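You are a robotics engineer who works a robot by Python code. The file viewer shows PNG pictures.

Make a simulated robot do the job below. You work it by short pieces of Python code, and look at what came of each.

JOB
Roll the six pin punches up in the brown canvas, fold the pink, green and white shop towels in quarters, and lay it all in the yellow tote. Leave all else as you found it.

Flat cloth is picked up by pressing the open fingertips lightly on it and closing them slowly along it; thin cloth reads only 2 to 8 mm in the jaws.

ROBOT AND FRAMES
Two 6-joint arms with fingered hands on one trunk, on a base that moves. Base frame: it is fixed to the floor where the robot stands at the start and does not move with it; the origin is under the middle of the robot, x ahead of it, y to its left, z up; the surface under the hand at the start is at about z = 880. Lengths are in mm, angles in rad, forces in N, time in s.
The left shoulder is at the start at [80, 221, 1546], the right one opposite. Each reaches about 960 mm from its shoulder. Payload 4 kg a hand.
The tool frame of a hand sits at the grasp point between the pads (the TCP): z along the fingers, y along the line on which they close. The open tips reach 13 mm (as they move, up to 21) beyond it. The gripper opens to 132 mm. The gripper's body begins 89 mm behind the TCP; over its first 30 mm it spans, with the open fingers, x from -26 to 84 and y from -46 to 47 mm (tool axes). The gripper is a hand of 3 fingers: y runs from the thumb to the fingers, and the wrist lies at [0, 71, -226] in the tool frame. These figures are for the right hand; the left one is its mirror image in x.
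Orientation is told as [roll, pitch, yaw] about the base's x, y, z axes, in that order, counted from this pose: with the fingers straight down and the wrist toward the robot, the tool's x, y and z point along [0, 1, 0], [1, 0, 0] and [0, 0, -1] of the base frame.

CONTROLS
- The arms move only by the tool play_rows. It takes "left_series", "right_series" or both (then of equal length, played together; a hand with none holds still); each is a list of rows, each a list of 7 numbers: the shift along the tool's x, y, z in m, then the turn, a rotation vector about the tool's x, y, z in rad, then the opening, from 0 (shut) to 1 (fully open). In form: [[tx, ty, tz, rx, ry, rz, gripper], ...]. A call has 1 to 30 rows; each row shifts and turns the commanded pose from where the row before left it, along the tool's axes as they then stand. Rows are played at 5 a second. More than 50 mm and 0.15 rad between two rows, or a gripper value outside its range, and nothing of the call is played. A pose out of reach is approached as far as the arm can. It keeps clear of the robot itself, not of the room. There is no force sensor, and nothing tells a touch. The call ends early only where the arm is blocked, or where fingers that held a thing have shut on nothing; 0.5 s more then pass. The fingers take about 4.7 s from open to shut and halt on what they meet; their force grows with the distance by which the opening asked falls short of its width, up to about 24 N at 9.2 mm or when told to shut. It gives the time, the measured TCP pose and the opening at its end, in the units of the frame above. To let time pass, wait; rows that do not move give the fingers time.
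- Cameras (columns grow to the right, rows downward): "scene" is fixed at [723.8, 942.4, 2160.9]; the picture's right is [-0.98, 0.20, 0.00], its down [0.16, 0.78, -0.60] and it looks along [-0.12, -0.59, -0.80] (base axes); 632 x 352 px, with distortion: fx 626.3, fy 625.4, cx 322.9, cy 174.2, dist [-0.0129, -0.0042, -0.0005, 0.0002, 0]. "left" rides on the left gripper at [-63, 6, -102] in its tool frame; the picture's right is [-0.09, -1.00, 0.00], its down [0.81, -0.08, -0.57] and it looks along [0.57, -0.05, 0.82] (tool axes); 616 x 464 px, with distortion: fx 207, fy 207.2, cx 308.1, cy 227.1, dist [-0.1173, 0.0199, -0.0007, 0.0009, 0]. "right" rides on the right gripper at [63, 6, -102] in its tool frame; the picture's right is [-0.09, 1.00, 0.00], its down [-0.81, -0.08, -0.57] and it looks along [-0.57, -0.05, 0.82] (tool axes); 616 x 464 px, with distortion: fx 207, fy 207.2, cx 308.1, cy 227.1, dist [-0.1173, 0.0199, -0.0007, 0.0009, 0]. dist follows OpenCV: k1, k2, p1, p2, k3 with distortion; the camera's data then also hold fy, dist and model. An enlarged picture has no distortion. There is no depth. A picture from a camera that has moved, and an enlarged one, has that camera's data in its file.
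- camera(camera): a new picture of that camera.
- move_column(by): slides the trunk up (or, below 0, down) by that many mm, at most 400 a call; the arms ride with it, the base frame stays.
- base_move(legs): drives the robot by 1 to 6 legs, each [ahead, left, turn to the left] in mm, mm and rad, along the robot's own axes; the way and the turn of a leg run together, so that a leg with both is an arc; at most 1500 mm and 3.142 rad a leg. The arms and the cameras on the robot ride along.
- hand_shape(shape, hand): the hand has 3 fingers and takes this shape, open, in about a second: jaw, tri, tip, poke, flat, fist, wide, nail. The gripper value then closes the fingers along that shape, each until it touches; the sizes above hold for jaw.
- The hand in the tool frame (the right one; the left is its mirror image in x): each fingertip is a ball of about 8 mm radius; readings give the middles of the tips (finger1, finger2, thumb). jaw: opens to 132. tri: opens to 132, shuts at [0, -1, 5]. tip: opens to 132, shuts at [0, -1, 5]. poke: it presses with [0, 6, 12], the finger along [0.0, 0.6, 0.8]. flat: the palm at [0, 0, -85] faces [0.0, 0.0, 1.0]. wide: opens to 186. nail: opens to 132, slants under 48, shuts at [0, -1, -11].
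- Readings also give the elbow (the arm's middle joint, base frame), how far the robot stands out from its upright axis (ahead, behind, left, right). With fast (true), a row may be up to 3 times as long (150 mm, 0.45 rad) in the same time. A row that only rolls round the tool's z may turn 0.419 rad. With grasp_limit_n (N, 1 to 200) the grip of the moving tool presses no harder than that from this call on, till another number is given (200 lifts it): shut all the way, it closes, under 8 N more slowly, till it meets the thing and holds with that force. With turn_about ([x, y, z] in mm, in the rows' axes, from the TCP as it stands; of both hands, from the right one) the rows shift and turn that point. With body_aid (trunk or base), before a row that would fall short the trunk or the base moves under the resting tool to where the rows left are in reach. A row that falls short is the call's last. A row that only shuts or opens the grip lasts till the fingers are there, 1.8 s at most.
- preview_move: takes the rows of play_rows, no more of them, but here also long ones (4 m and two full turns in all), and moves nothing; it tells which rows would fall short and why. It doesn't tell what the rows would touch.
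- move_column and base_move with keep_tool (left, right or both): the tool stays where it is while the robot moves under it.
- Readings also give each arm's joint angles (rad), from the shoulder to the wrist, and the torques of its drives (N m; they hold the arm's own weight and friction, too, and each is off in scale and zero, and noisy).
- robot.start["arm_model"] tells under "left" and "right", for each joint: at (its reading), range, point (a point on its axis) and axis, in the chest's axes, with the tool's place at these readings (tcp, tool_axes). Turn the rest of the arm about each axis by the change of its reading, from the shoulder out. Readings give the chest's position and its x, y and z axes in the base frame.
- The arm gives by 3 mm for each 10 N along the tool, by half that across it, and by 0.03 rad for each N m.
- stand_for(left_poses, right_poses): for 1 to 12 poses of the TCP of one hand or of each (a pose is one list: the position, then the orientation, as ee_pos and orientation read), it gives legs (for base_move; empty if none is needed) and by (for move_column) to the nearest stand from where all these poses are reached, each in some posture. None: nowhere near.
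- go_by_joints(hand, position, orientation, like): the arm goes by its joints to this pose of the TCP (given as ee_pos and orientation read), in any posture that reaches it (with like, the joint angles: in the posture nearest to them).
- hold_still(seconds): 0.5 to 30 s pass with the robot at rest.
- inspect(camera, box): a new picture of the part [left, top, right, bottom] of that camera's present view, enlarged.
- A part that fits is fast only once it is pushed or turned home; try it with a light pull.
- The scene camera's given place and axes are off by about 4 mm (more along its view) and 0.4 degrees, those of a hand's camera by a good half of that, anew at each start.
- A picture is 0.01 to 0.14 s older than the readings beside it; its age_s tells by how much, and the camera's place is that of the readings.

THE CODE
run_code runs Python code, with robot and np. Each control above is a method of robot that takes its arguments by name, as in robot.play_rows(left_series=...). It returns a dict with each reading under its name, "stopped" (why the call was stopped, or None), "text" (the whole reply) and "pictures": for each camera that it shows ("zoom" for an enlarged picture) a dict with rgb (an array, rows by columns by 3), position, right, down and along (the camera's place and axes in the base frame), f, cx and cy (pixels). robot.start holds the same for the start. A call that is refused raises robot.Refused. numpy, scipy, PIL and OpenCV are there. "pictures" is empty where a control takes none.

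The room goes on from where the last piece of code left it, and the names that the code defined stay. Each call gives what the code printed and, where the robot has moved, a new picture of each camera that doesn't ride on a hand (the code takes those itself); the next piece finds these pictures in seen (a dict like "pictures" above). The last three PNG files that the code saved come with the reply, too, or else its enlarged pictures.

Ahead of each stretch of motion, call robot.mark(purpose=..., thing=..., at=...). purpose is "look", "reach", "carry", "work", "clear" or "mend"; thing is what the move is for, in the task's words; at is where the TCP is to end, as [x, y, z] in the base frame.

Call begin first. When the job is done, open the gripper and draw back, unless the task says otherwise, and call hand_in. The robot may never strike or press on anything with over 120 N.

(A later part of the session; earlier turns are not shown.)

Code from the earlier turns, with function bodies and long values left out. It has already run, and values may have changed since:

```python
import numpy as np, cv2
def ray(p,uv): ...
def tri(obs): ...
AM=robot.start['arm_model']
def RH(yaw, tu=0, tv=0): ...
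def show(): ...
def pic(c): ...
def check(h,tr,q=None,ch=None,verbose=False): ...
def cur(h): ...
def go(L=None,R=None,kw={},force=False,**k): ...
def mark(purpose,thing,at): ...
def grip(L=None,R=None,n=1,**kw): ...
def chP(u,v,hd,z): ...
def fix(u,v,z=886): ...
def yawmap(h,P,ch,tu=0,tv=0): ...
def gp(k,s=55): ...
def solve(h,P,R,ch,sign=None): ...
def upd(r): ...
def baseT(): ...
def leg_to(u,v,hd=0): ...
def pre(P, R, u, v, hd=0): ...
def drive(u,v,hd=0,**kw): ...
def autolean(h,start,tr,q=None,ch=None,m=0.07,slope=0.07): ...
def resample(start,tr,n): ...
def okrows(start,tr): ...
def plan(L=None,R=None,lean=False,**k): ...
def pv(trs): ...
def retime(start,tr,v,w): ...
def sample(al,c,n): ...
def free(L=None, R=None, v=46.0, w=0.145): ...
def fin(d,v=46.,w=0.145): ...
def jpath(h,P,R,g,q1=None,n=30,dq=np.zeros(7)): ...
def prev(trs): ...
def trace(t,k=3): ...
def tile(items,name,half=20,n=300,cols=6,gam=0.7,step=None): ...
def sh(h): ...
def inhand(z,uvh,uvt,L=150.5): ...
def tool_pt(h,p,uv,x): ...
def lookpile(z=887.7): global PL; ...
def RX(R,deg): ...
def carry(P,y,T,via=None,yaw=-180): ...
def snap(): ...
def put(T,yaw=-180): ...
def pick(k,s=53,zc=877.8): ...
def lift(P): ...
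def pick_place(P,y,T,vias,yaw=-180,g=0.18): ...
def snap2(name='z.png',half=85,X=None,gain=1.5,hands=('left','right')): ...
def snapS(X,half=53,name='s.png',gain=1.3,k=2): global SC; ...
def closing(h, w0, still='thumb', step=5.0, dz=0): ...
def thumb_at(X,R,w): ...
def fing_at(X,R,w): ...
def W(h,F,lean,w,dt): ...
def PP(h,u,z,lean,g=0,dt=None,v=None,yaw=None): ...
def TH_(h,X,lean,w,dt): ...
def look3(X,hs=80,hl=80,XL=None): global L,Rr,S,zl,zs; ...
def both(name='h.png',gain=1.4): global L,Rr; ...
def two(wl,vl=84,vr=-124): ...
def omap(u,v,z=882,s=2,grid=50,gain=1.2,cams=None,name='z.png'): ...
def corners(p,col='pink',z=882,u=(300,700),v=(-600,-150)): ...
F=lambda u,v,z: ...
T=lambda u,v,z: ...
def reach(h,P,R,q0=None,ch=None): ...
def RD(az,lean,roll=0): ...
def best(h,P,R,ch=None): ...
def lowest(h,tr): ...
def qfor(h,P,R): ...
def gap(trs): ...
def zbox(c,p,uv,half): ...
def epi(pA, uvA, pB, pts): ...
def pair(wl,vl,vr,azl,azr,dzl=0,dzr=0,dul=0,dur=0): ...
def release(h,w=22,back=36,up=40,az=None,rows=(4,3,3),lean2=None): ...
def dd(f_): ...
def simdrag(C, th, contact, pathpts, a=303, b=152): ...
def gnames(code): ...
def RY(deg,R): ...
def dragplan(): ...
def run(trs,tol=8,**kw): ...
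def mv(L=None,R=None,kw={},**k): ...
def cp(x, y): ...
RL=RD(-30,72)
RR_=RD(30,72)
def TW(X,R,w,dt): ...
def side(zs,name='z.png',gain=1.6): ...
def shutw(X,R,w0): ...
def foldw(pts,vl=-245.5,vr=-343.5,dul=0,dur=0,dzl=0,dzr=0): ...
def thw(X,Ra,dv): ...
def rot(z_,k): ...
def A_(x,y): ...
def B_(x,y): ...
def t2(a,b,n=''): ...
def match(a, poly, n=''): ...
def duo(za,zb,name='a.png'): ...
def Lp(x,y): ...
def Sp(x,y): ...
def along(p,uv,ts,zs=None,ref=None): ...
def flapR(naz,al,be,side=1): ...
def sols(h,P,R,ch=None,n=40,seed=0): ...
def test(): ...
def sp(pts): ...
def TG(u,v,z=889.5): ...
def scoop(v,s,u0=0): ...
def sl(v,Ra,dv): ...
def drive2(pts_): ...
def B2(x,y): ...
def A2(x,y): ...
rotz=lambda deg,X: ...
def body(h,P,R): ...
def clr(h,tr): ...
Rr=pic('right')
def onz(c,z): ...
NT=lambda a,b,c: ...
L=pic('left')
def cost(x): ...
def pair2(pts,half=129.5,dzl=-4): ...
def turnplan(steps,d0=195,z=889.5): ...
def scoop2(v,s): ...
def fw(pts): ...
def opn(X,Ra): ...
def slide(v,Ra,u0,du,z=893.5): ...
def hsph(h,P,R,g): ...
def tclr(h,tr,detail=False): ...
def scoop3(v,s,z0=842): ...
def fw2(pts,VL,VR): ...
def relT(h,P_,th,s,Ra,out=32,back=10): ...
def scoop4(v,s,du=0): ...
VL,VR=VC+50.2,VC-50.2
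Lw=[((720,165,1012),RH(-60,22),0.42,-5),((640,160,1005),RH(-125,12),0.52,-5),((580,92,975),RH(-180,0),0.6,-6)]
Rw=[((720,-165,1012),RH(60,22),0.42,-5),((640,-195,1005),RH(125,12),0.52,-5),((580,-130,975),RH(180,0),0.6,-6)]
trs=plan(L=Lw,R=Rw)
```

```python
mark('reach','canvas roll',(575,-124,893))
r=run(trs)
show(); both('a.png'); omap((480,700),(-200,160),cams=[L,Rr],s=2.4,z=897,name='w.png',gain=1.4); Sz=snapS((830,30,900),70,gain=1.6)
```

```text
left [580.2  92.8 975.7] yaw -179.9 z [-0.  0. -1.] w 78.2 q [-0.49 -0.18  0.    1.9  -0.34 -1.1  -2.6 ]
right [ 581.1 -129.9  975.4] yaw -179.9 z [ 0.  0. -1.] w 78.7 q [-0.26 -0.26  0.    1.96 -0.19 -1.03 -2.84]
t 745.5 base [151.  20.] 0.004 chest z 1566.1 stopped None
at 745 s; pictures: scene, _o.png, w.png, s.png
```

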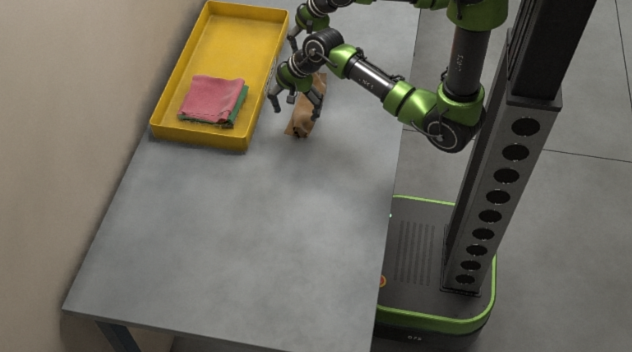

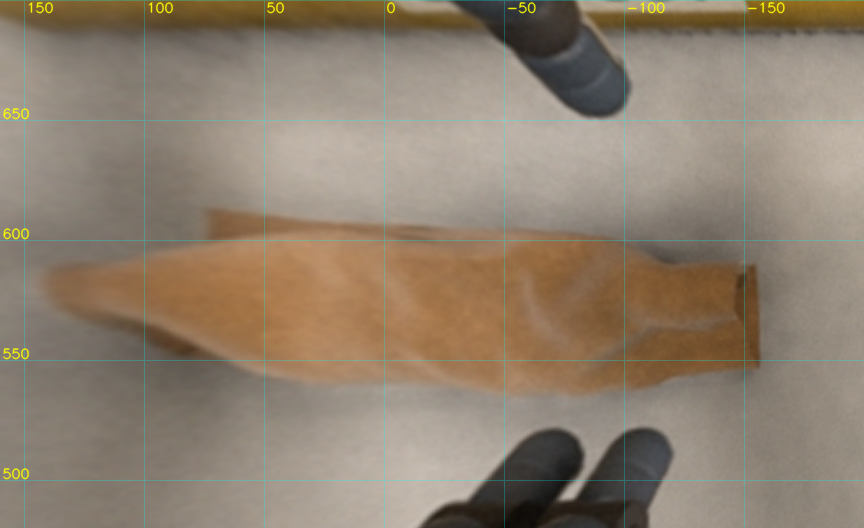

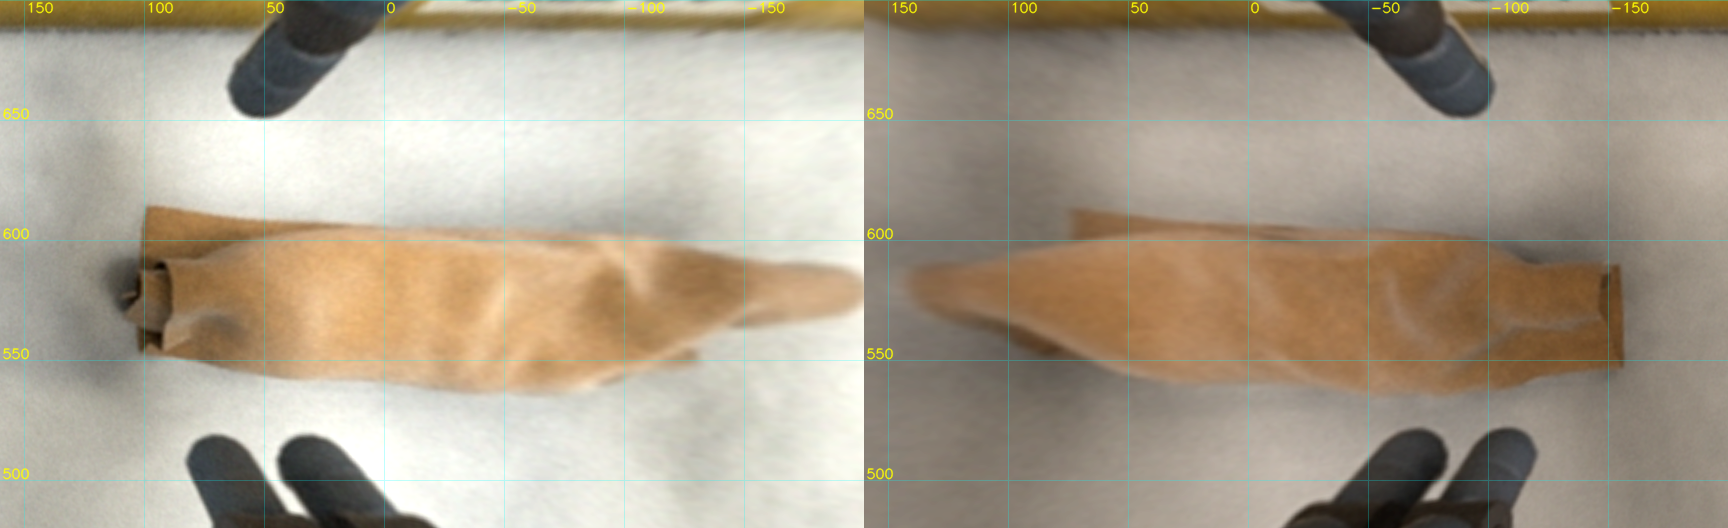

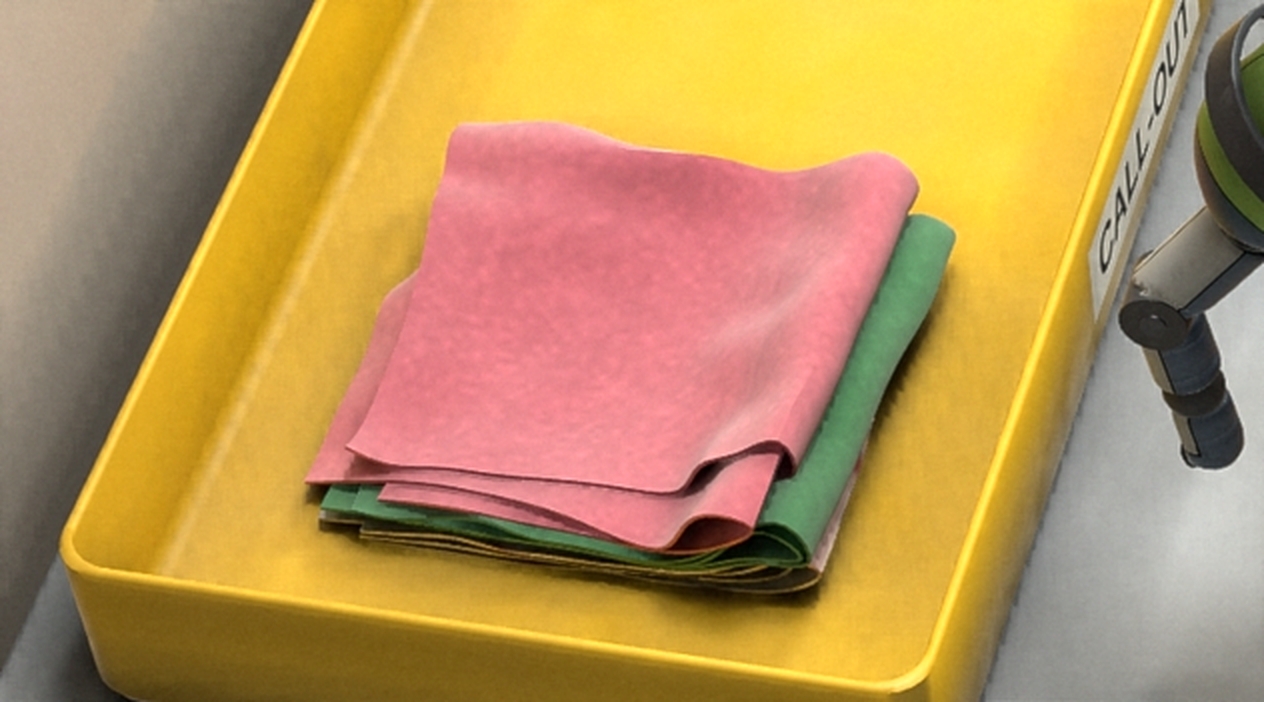

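```python
def two2(wl,vl=84,vr=-124,dur=0):
    return dict(L=[((u,vl,z),RH(-180,l),g,dt) for u,z,l,g,dt in wl],R=[((u+dur,vr,z),RH(180,l),g,dt) for u,z,l,g,dt in wl])
mark('reach','canvas roll',(569,-124,895))
r=mv(**two2([(572,925,0,0.6,-3),(572,895.3,0,0.6,-4),(572,895.3,0,0.3,-6),(572,895.3,0,0.0,-6),(572,895.3,0,0,-3)],dur=-3))
show(); both('a.png'); Sz=snapS((575,20,895),60,gain=1.5)
```

```text
left [572.1  84.4 895.6] yaw -179.9 z [-0. -0. -1.] w 7.8 q [-0.52 -0.17  0.    1.66 -0.42 -0.9  -2.46]
right [ 569.  -123.4  895.8] yaw -179.9 z [ 0.  0. -1.] w 9.8 q [-0.29 -0.26  0.    1.73 -0.26 -0.81 -2.73]
t 752.5 base [151.  20.] 0.004 chest z 1566.1 stopped None
at 754 s; pictures: scene, a.png, s.png
```

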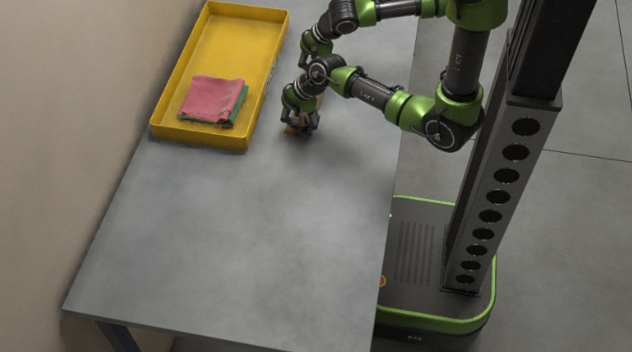

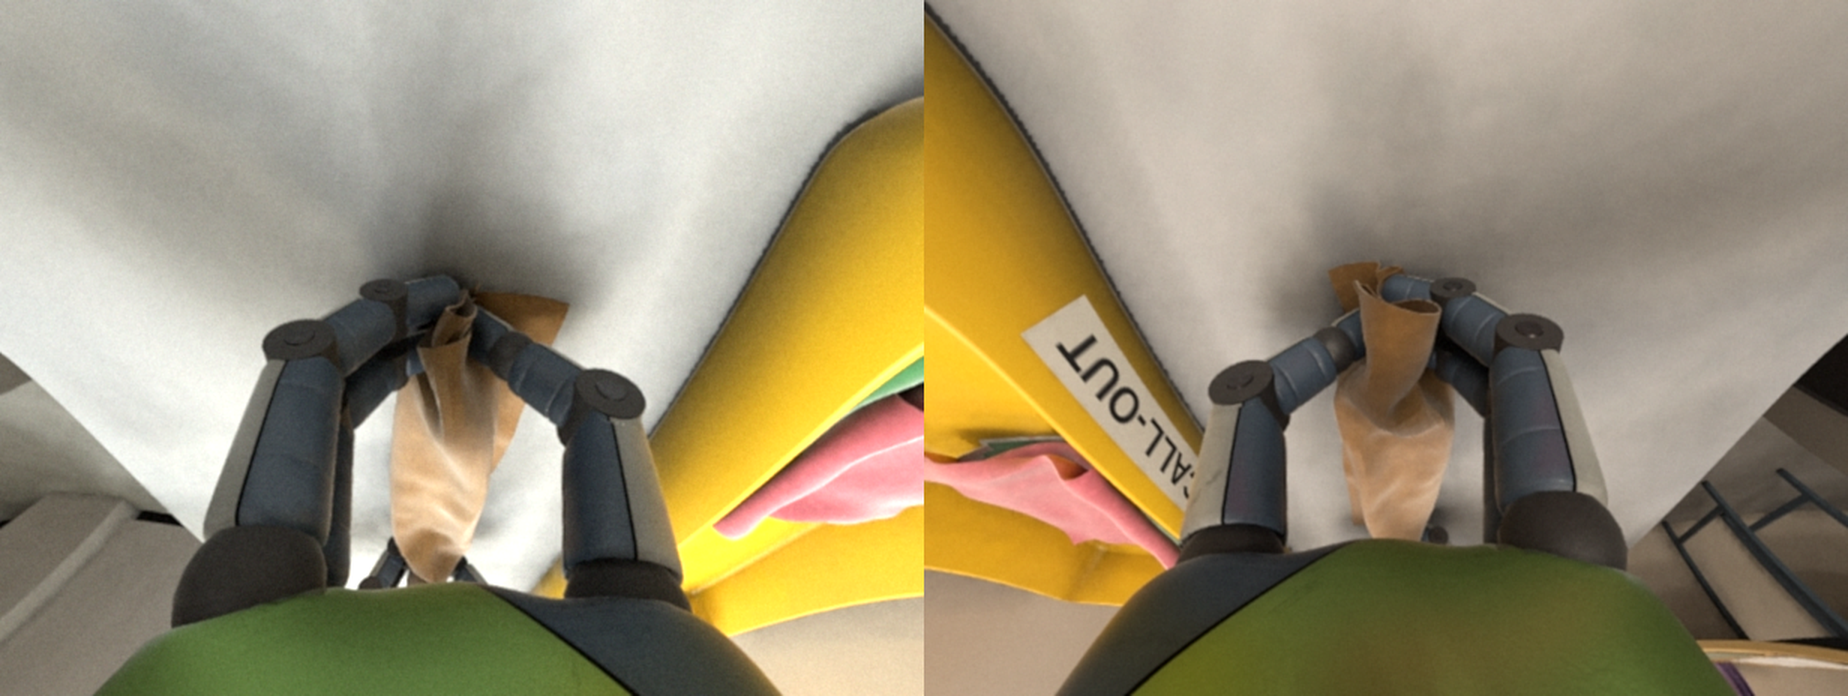

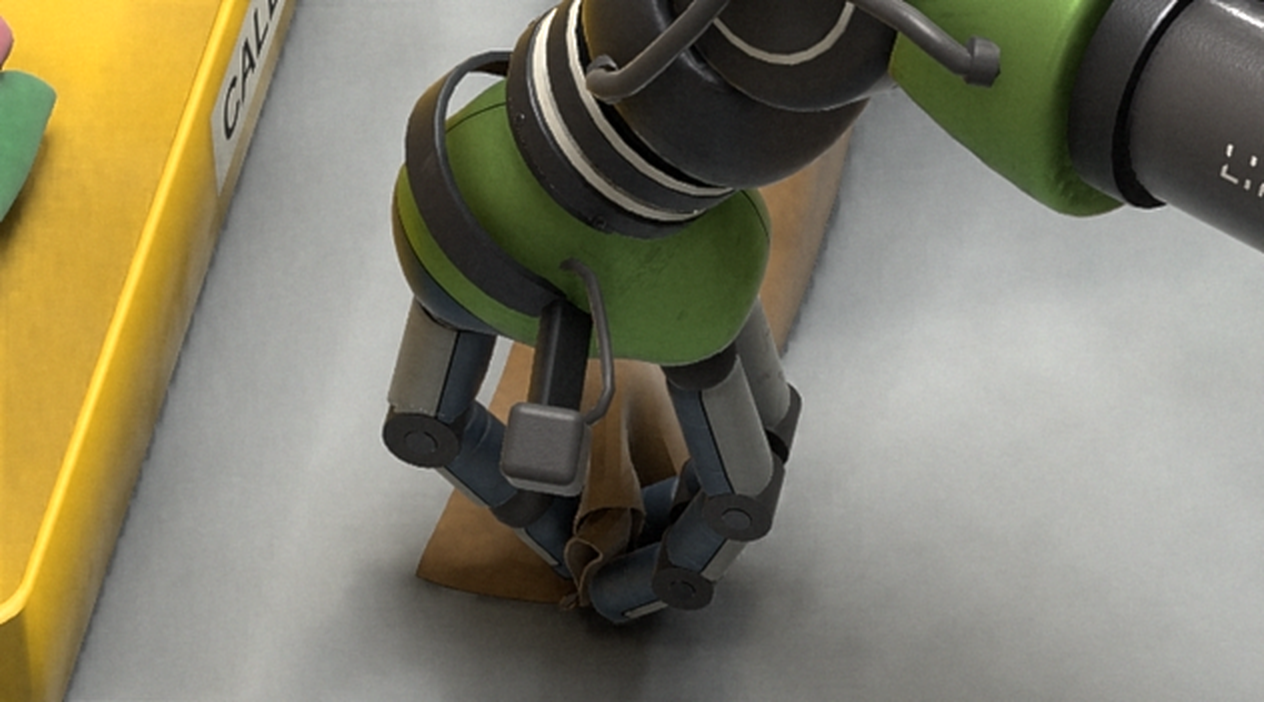

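```python
mark('carry','canvas roll',(815,-299,899))
r=mv(**two2([(572,903,0,0,-2),(574,935,0,0,-4),(582,985,0,0,-4)],vl=85.5,vr=-125.5,dur=-2))
show(); both('a.png'); Sz=snapS((580,20,950),60,gain=1.6)
```

```text
left [581.5  86.2 983.7] yaw -179.9 z [-0.01  0.   -1.  ] w 7.7 q [-0.5  -0.17  0.    1.91 -0.35 -1.13 -2.59]
right [ 580.2 -124.9  983.5] yaw -179.9 z [-0.  0. -1.] w 9.1 q [-0.28 -0.26  0.    1.98 -0.2  -1.06 -2.83]
t 756.5 base [151.  20.] 0.004 chest z 1566.0 stopped None
at 758 s; pictures: scene, a.png, s.png
```

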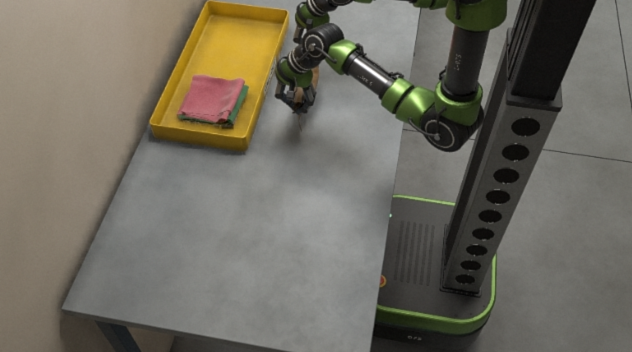

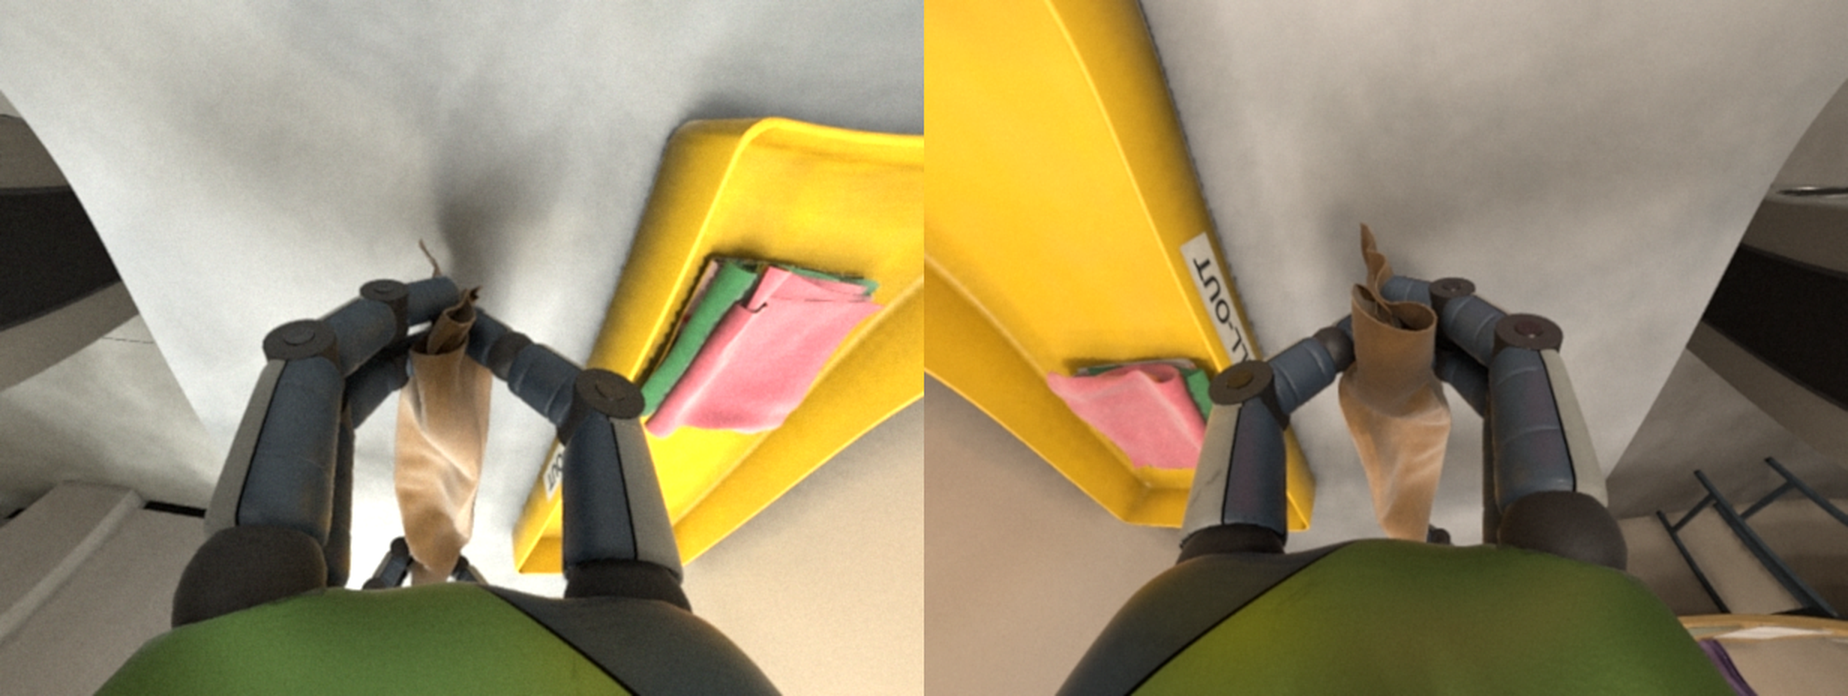

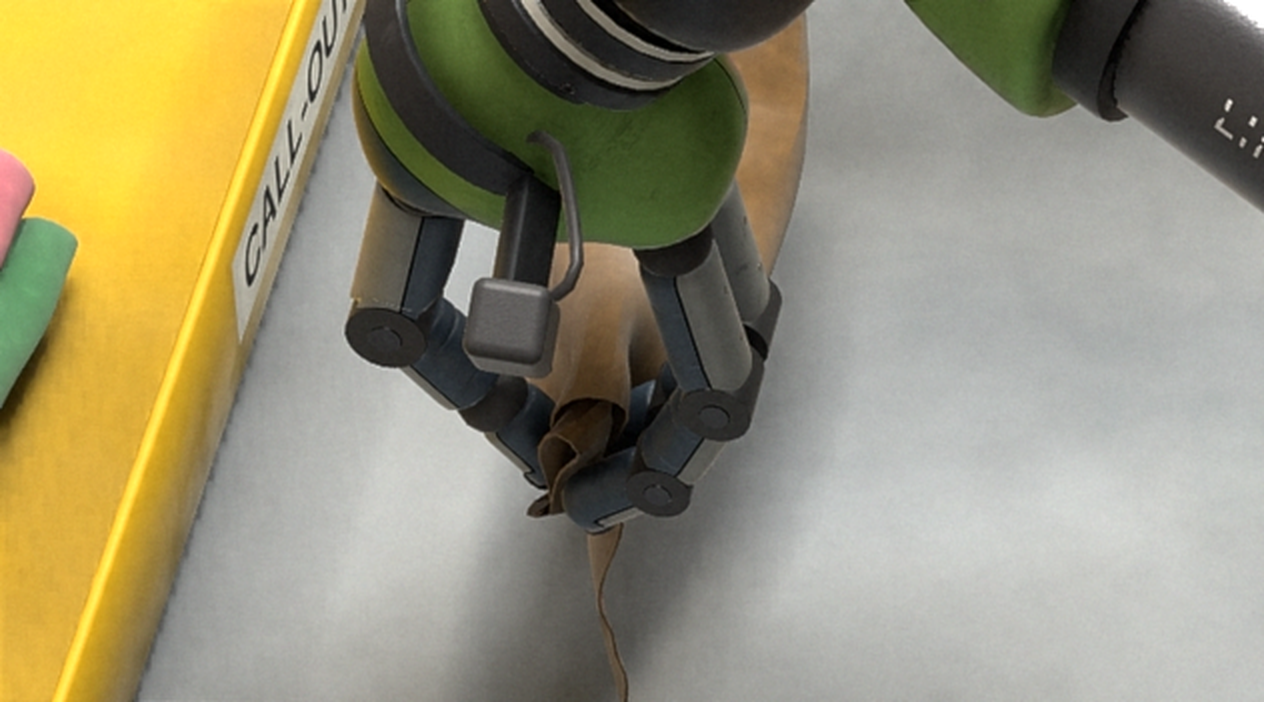

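```python
Sz=snapS((575,40,935),75,gain=1.6)
for c,px,vs in ((L,(420,240),(98,104)),(Rr,(1363-924,224),(-146,-152))):
    d=ray(c,(px[0]/1.5,px[1]/1.5))[0]; o=np.array(c['position'])
    for vv in vs: print((o+d*(vv-o[1])/d[1]).round())
```

```text
[559.  98. 913.]
[561. 104. 933.]
[ 592. -146.  904.]
[ 590. -152.  928.]
at 760 s; pictures: s.png
```

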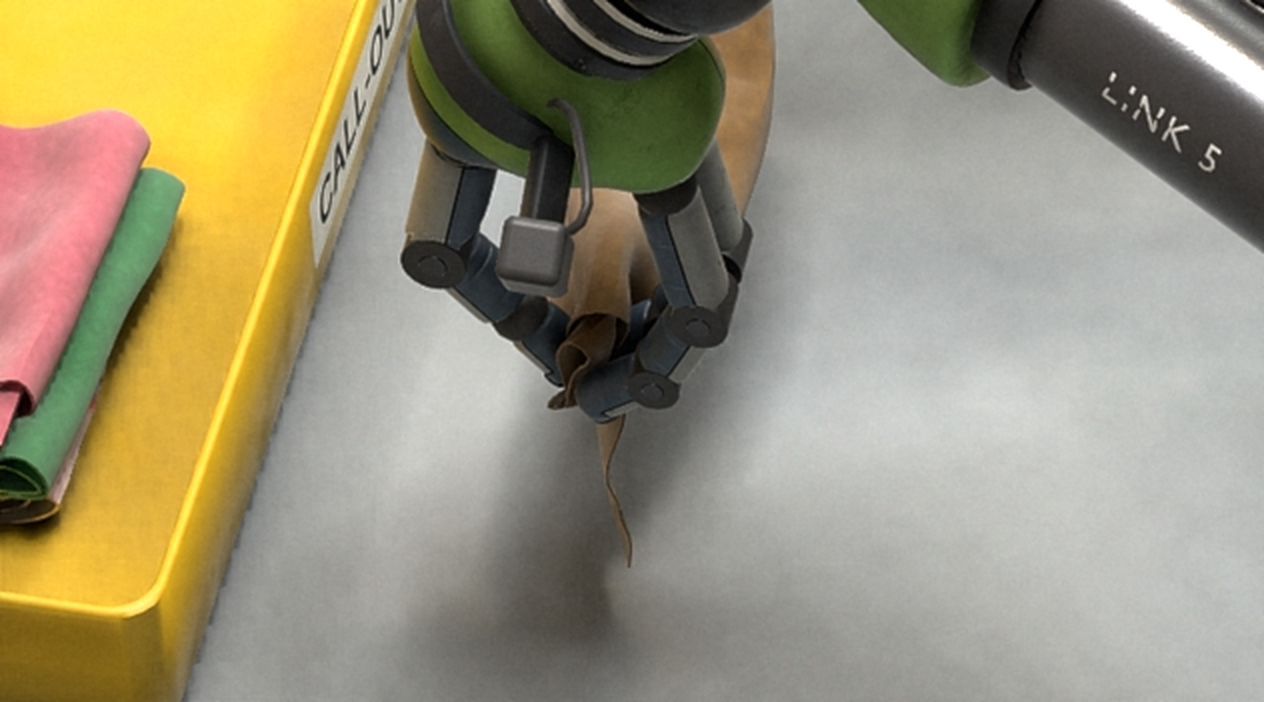

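```python
print(tri([cp(420,240),(Sz,(630/2,567/2))]))
r=drive(156,-188)
show()
VLr,VRr=-89.5,-300.5
trs=plan(**two2([(615,1022,0,0,-3),(700,1044,0,0,-4),(810,1044,0,0,-4),(885,1010,0,0,-4),(893,975,0,0,-3)],vl=VLr,vr=VRr))
print(check('left',trs['left']),check('right',trs['right']),tclr('left',trs['left']),tclr('right',trs['right']))
```

```text
(array([561.67958698,  97.87884215, 905.590159  ]), [np.float64(3.9901471523701), np.float64(3.9901471523702434)])
left [ 586.8 -126.2  983.8] yaw 179.9 z [-0.  0. -1.] w 7.7 q [-0.5  -0.17  0.    1.91 -0.35 -1.13 -2.59]
right [ 584.7 -337.1  983.9] yaw 179.9 z [ 0.  0. -1.] w 7.7 q [-0.28 -0.26  0.    1.98 -0.2  -1.06 -2.83]
t 776.6 base [ 155. -197.] -0.006 chest z 1566.0 stopped None
{'err': np.float64(0.0), 'jump': np.float64(0.14), 'margin': np.float64(0.1), 'q': array([-0.19,  0.69,  0.  ,  0.68, -0.19, -0.7 , -2.85])} {'err': np.float64(0.0), 'jump': np.float64(0.14), 'margin': np.float64(0.11), 'q': array([-0.2 ,  0.7 ,  0.  ,  0.68, -0.2 , -0.7 , -2.84])} {'near': 90, 'far': 51, 'left': 218, 'right': 230, 'floor': 78, 'wall': 43} {'near': 90, 'far': 51, 'left': 453, 'right': 31, 'floor': 78, 'wall': 43}
at 777 s; pictures: scene
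```

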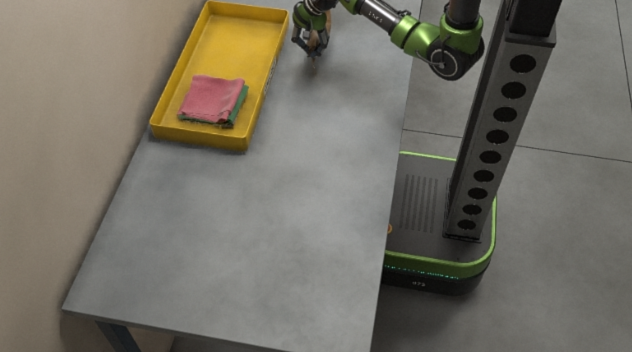

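```python
VLr,VRr=-87.5,-298.5
trs=plan(**two2([(615,1022,0,0,-3),(700,1044,0,0,-4),(810,1044,0,0,-4),(885,1012,0,0,-4),(897,978,0,0,-3)],vl=VLr,vr=VRr))
mark('carry','canvas roll',(815,VRr,899))
r=run(trs)
show(); both('a.png'); Sz=snapS((870,-130,930),70,gain=1.6); omap((680,980),(-380,-20),cams=[L,Rr],s=2,z=940,name='w.png',gain=1.2)
```

```text
left [897.4 -86.8 977. ] yaw 179.9 z [-0.01  0.   -1.  ] w 7.7 q [-0.19  0.68  0.    0.74 -0.18 -0.74 -2.86]
right [ 896.9 -297.1  976. ] yaw -180.0 z [-0. -0. -1.] w 7.7 q [-0.2   0.68  0.    0.73 -0.2  -0.73 -2.84]
t 781.3 base [ 155. -197.] -0.006 chest z 1566.0 stopped None
at 782 s; pictures: scene, s.png, _o.png, w.png
```

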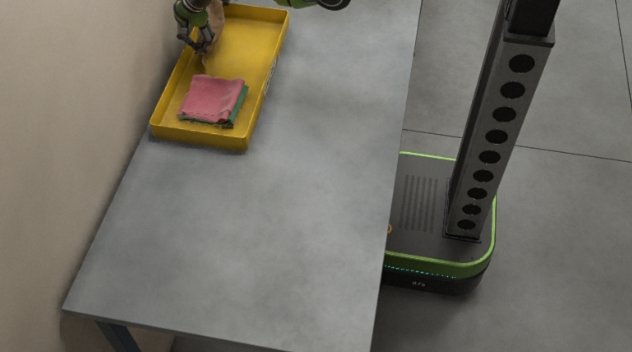

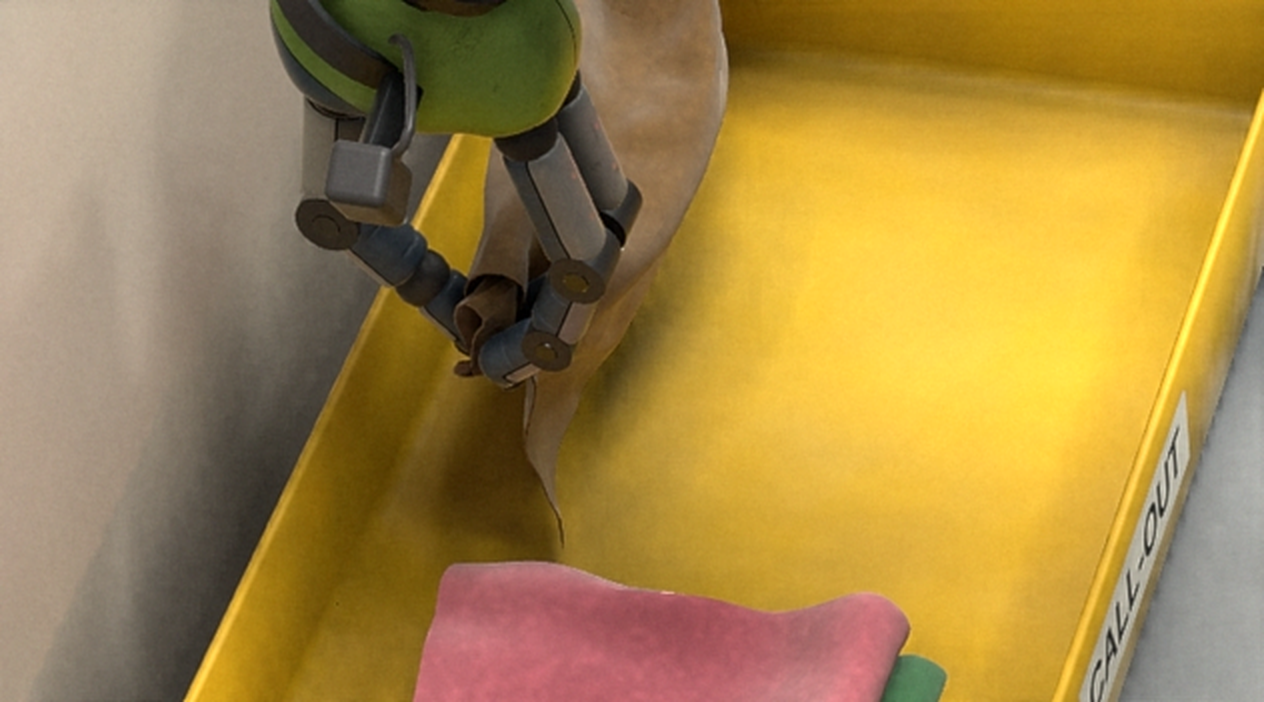

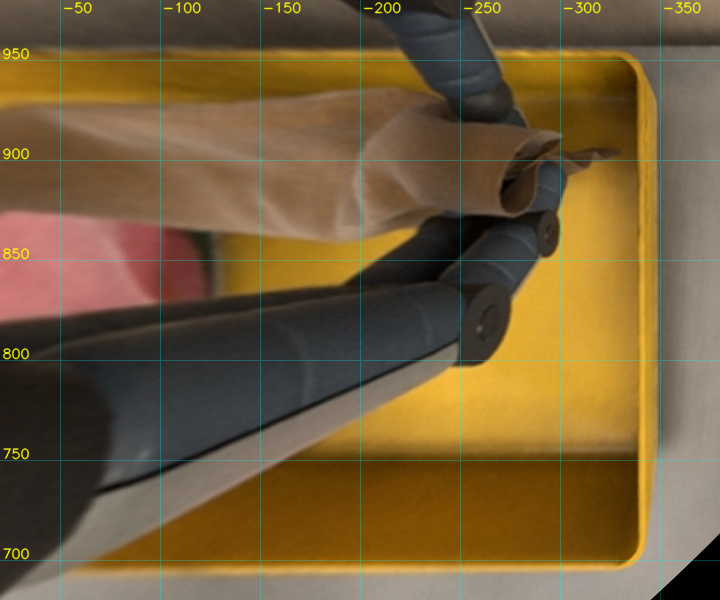

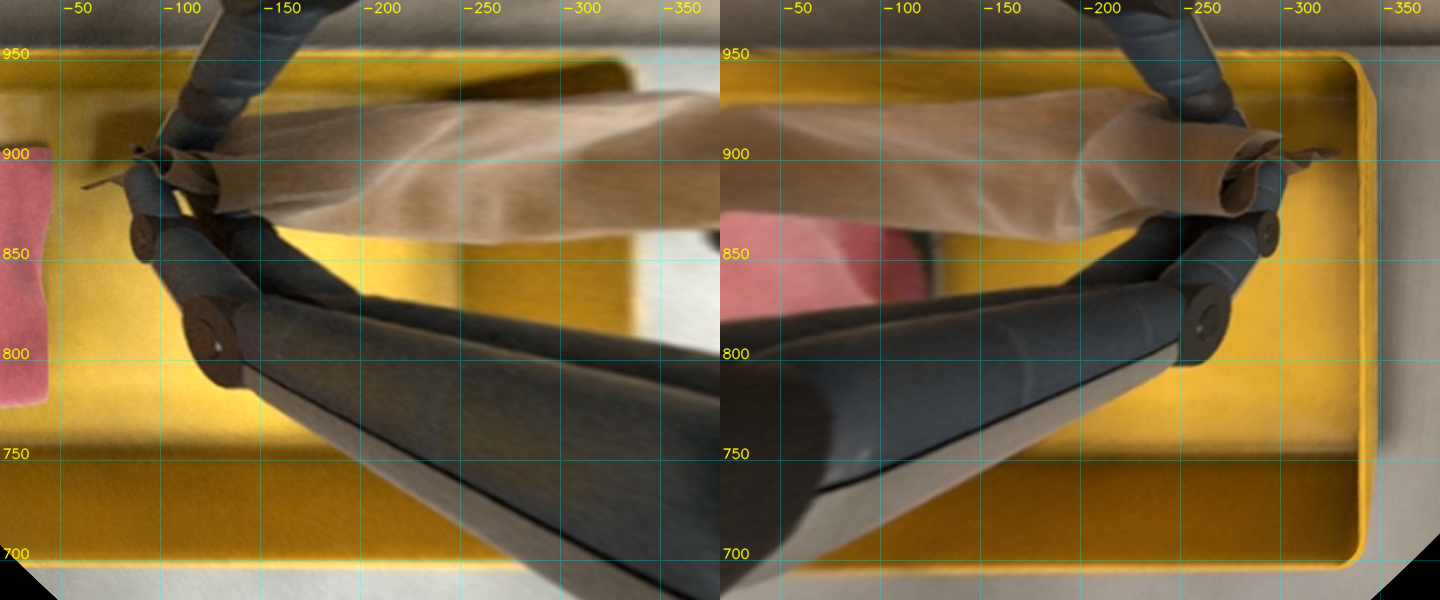

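```python
VLr,VRr=-85,-296
trs=plan(**two2([(900,964,0,0,-2),(880,956,0,0,-2),(858,946,0,0,-2),(842,934,0,0,-2)],vl=VLr,vr=VRr))
print(tclr('left',trs['left']),tclr('right',trs['right']))
r=run(trs)
show(); both('a.png'); Sz=snapS((850,-130,910),60,gain=1.6)
```

```text
{'near': 102, 'far': 38, 'left': 192, 'right': 227, 'floor': 38, 'wall': 36} {'near': 102, 'far': 38, 'left': 438, 'right': 20, 'floor': 38, 'wall': 36}
left [842.7 -84.4 932.8] yaw 179.9 z [-0.  0. -1.] w 7.7 q [-0.21  0.49  0.    0.92 -0.2  -0.73 -2.84]
right [ 842.4 -295.4  932.7] yaw -180.0 z [-0. -0. -1.] w 7.7 q [-0.22  0.5   0.    0.91 -0.22 -0.73 -2.81]
t 783.9 base [ 155. -197.] -0.006 chest z 1566.0 stopped None
at 784 s; pictures: scene, a.png, s.png
```

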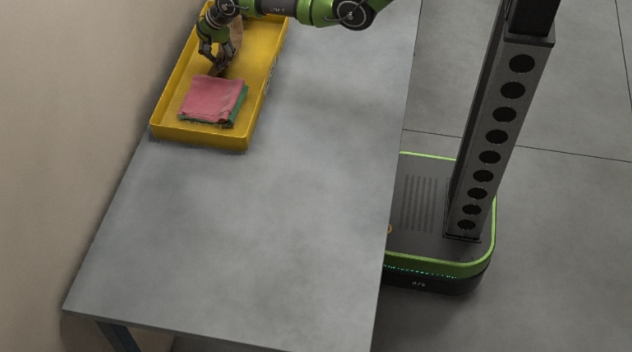

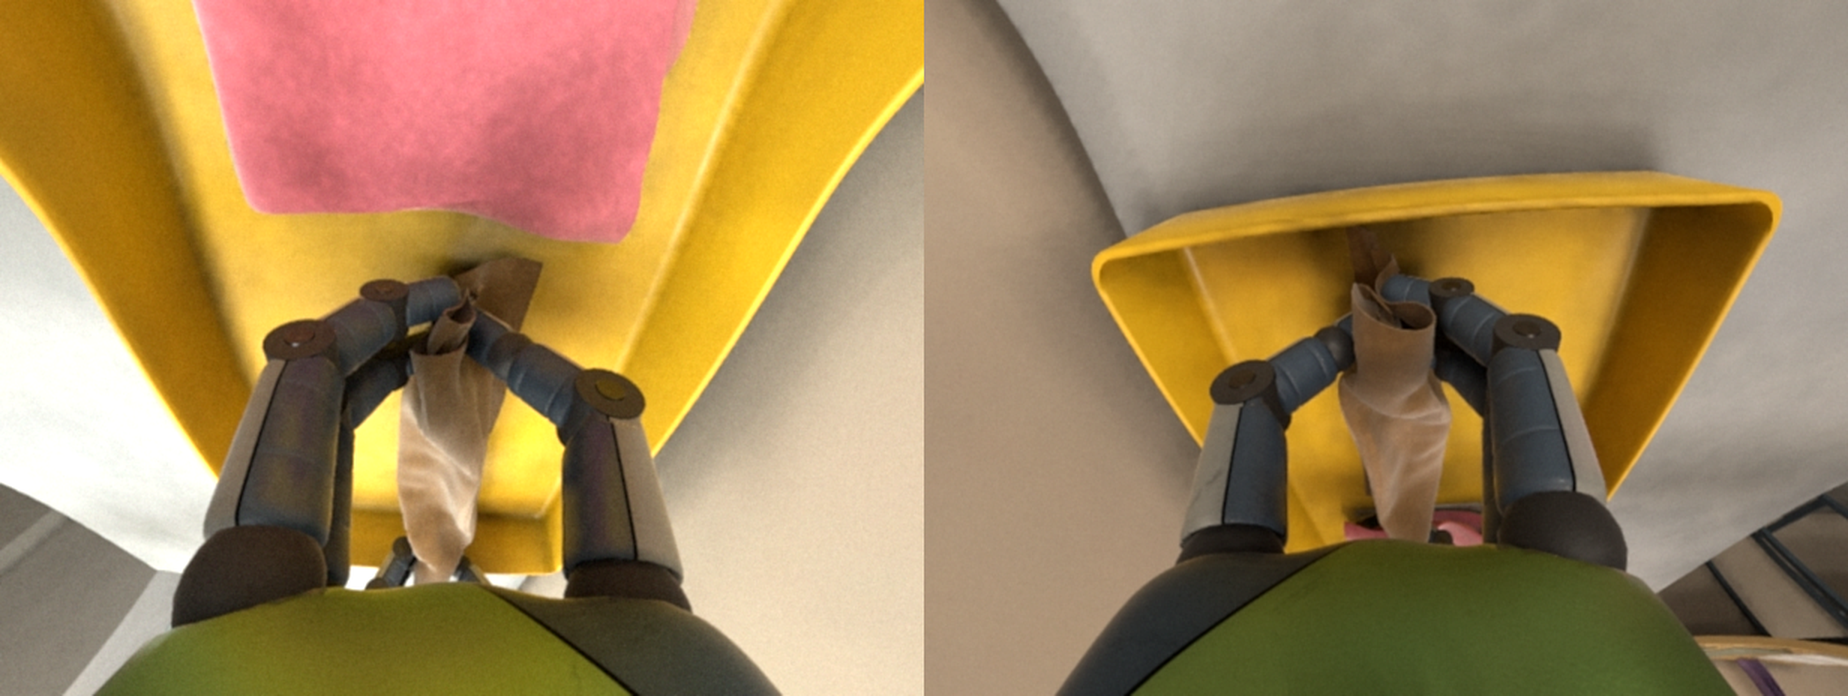

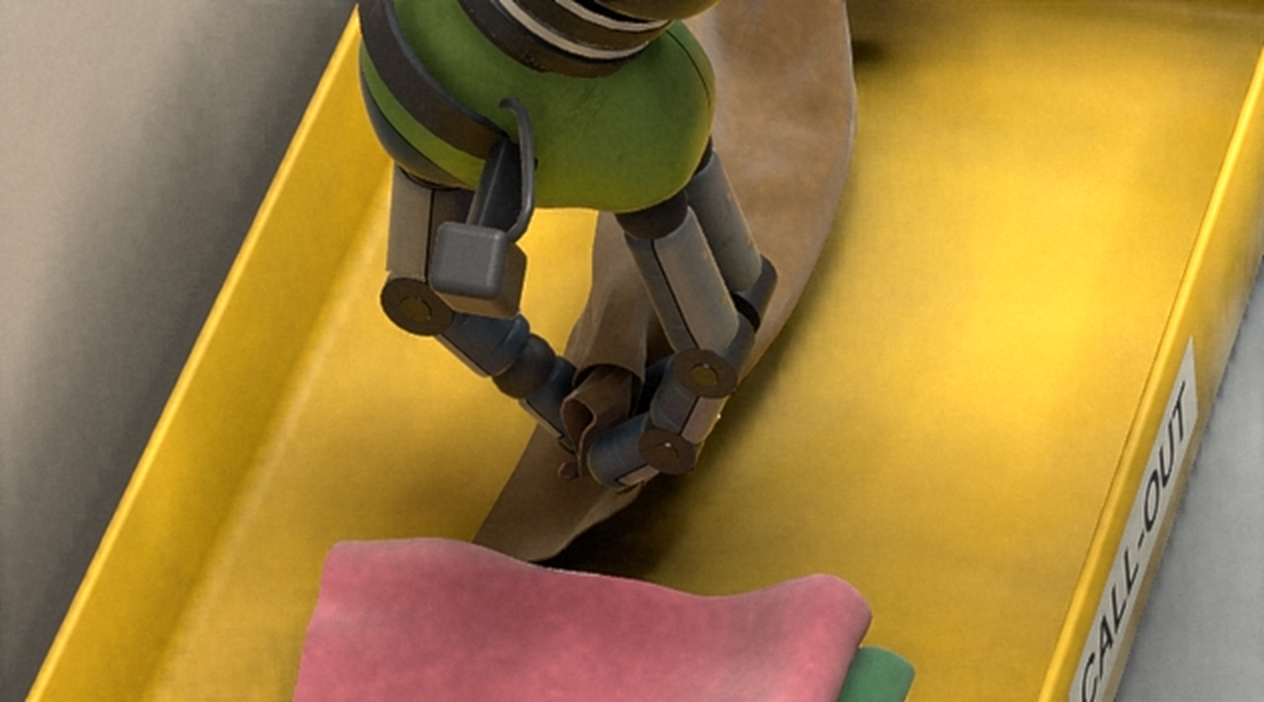

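```python
r=mv(**two2([(824,923,0,0,-2),(812,912,0,0,-2)],vl=VLr,vr=VRr))
show(); both('a.png'); Sz=snapS((830,-180,900),60,gain=1.6)
```

```text
left [812.4 -84.6 912.1] yaw 179.9 z [-0.  0. -1.] w 7.7 q [-0.22  0.41  0.    0.99 -0.21 -0.72 -2.81]
right [ 812.8 -295.   912. ] yaw 179.9 z [ 0.  0. -1.] w 7.4 q [-0.24  0.41  0.    0.98 -0.23 -0.72 -2.78]
t 785.3 base [ 155. -197.] -0.006 chest z 1566.1 stopped None
at 786 s; pictures: scene, a.png, s.png
```

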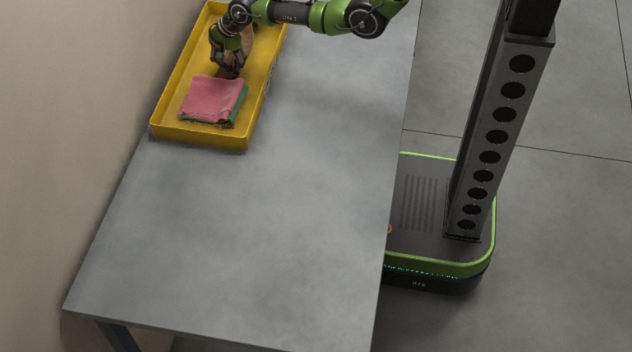

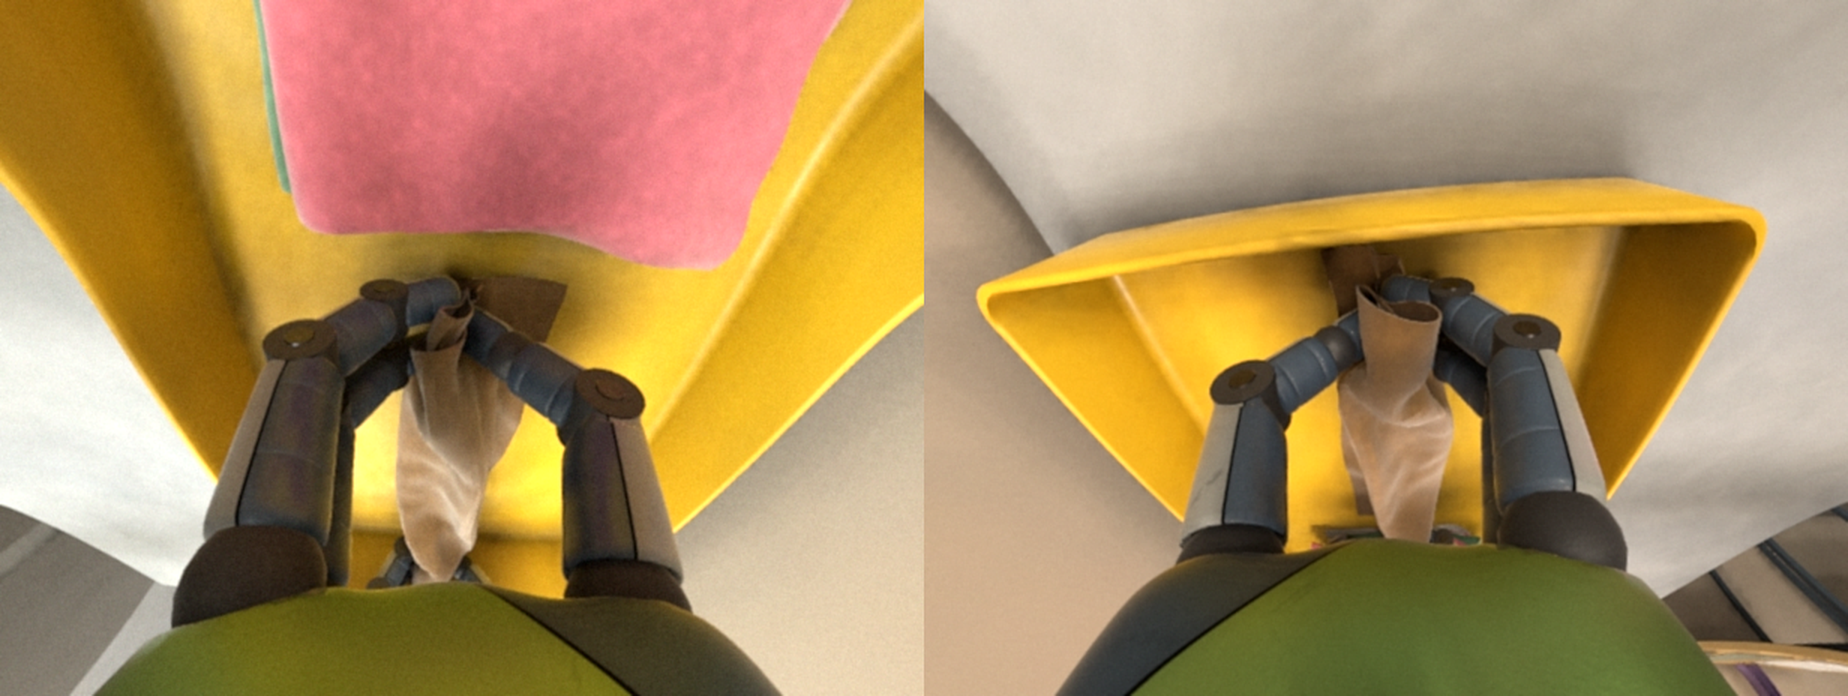

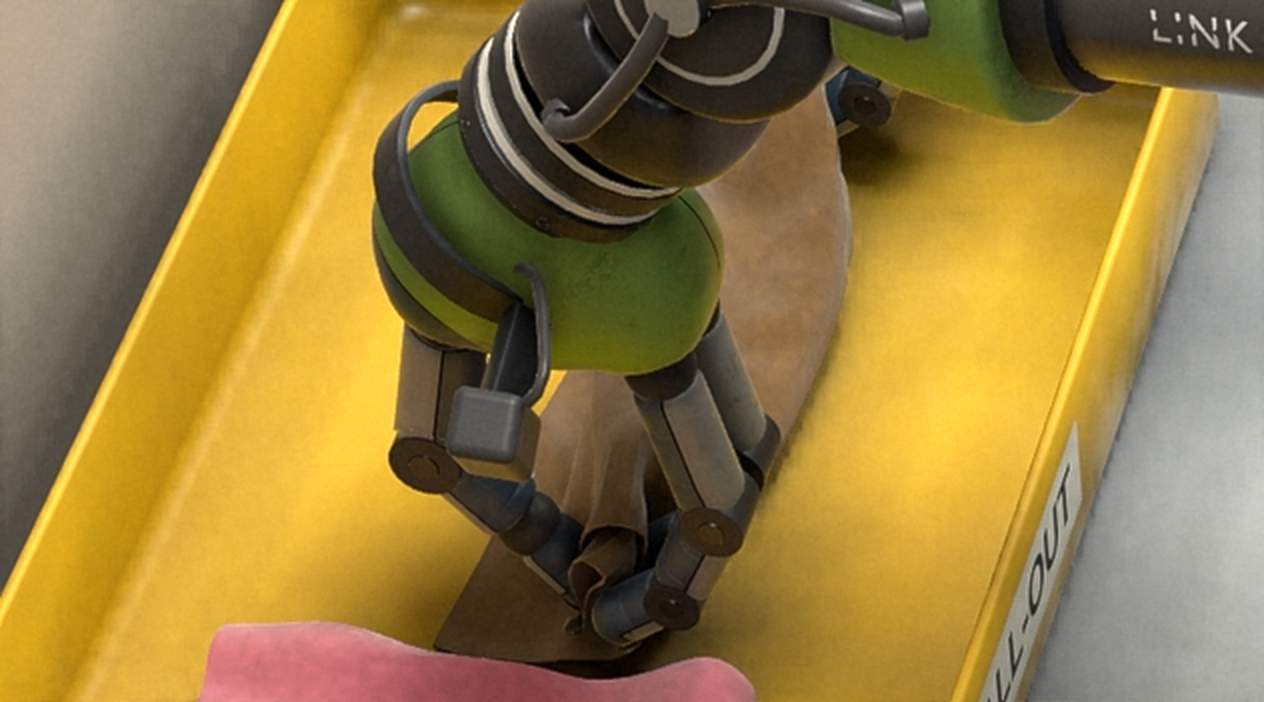

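```python
mark('carry','canvas roll',(824,VRr,899))
r=mv(**two2([(817,904,0,0,-2),(824,899.5,-4,0,-2)],vl=VLr-0.5,vr=VRr+0.5))
trs=plan(**two2([(824,899.5,-4,0.22,-5),(824,900,-3,0.48,-6),(823,935,0,0.54,-3),(815,1000,4,0.54,-4)],vl=VLr-0.5,vr=VRr+0.5))
print(tclr('left',trs['left']),tclr('right',trs['right']))
mark('clear','canvas roll',(815,VRr,1000))
r=run(trs)
show(); both('a.png'); omap((690,960),(-360,-20),cams=[L,Rr],s=2.4,z=897,name='w.png',gain=1.3); Sz=snapS((830,-180,900),60,gain=1.6)
```

```text
{'near': 65, 'far': 56, 'left': 180, 'right': 217, 'floor': 2, 'wall': 93} {'near': 65, 'far': 56, 'left': 431, 'right': 15, 'floor': 2, 'wall': 93}
left [ 814.   -85.2 1000.4] yaw -179.8 z [ 0.07  0.   -1.  ] w 71.4 q [-0.23  0.32  0.    1.35 -0.2  -0.93 -2.86]
right [ 814.5 -295.3 1000.8] yaw -180.0 z [ 0.07  0.   -1.  ] w 70.9 q [-0.24  0.33  0.    1.35 -0.21 -0.93 -2.84]
t 793.6 base [ 155. -197.] -0.006 chest z 1566.1 stopped None
at 794 s; pictures: scene, _o.png, w.png, s.png
```

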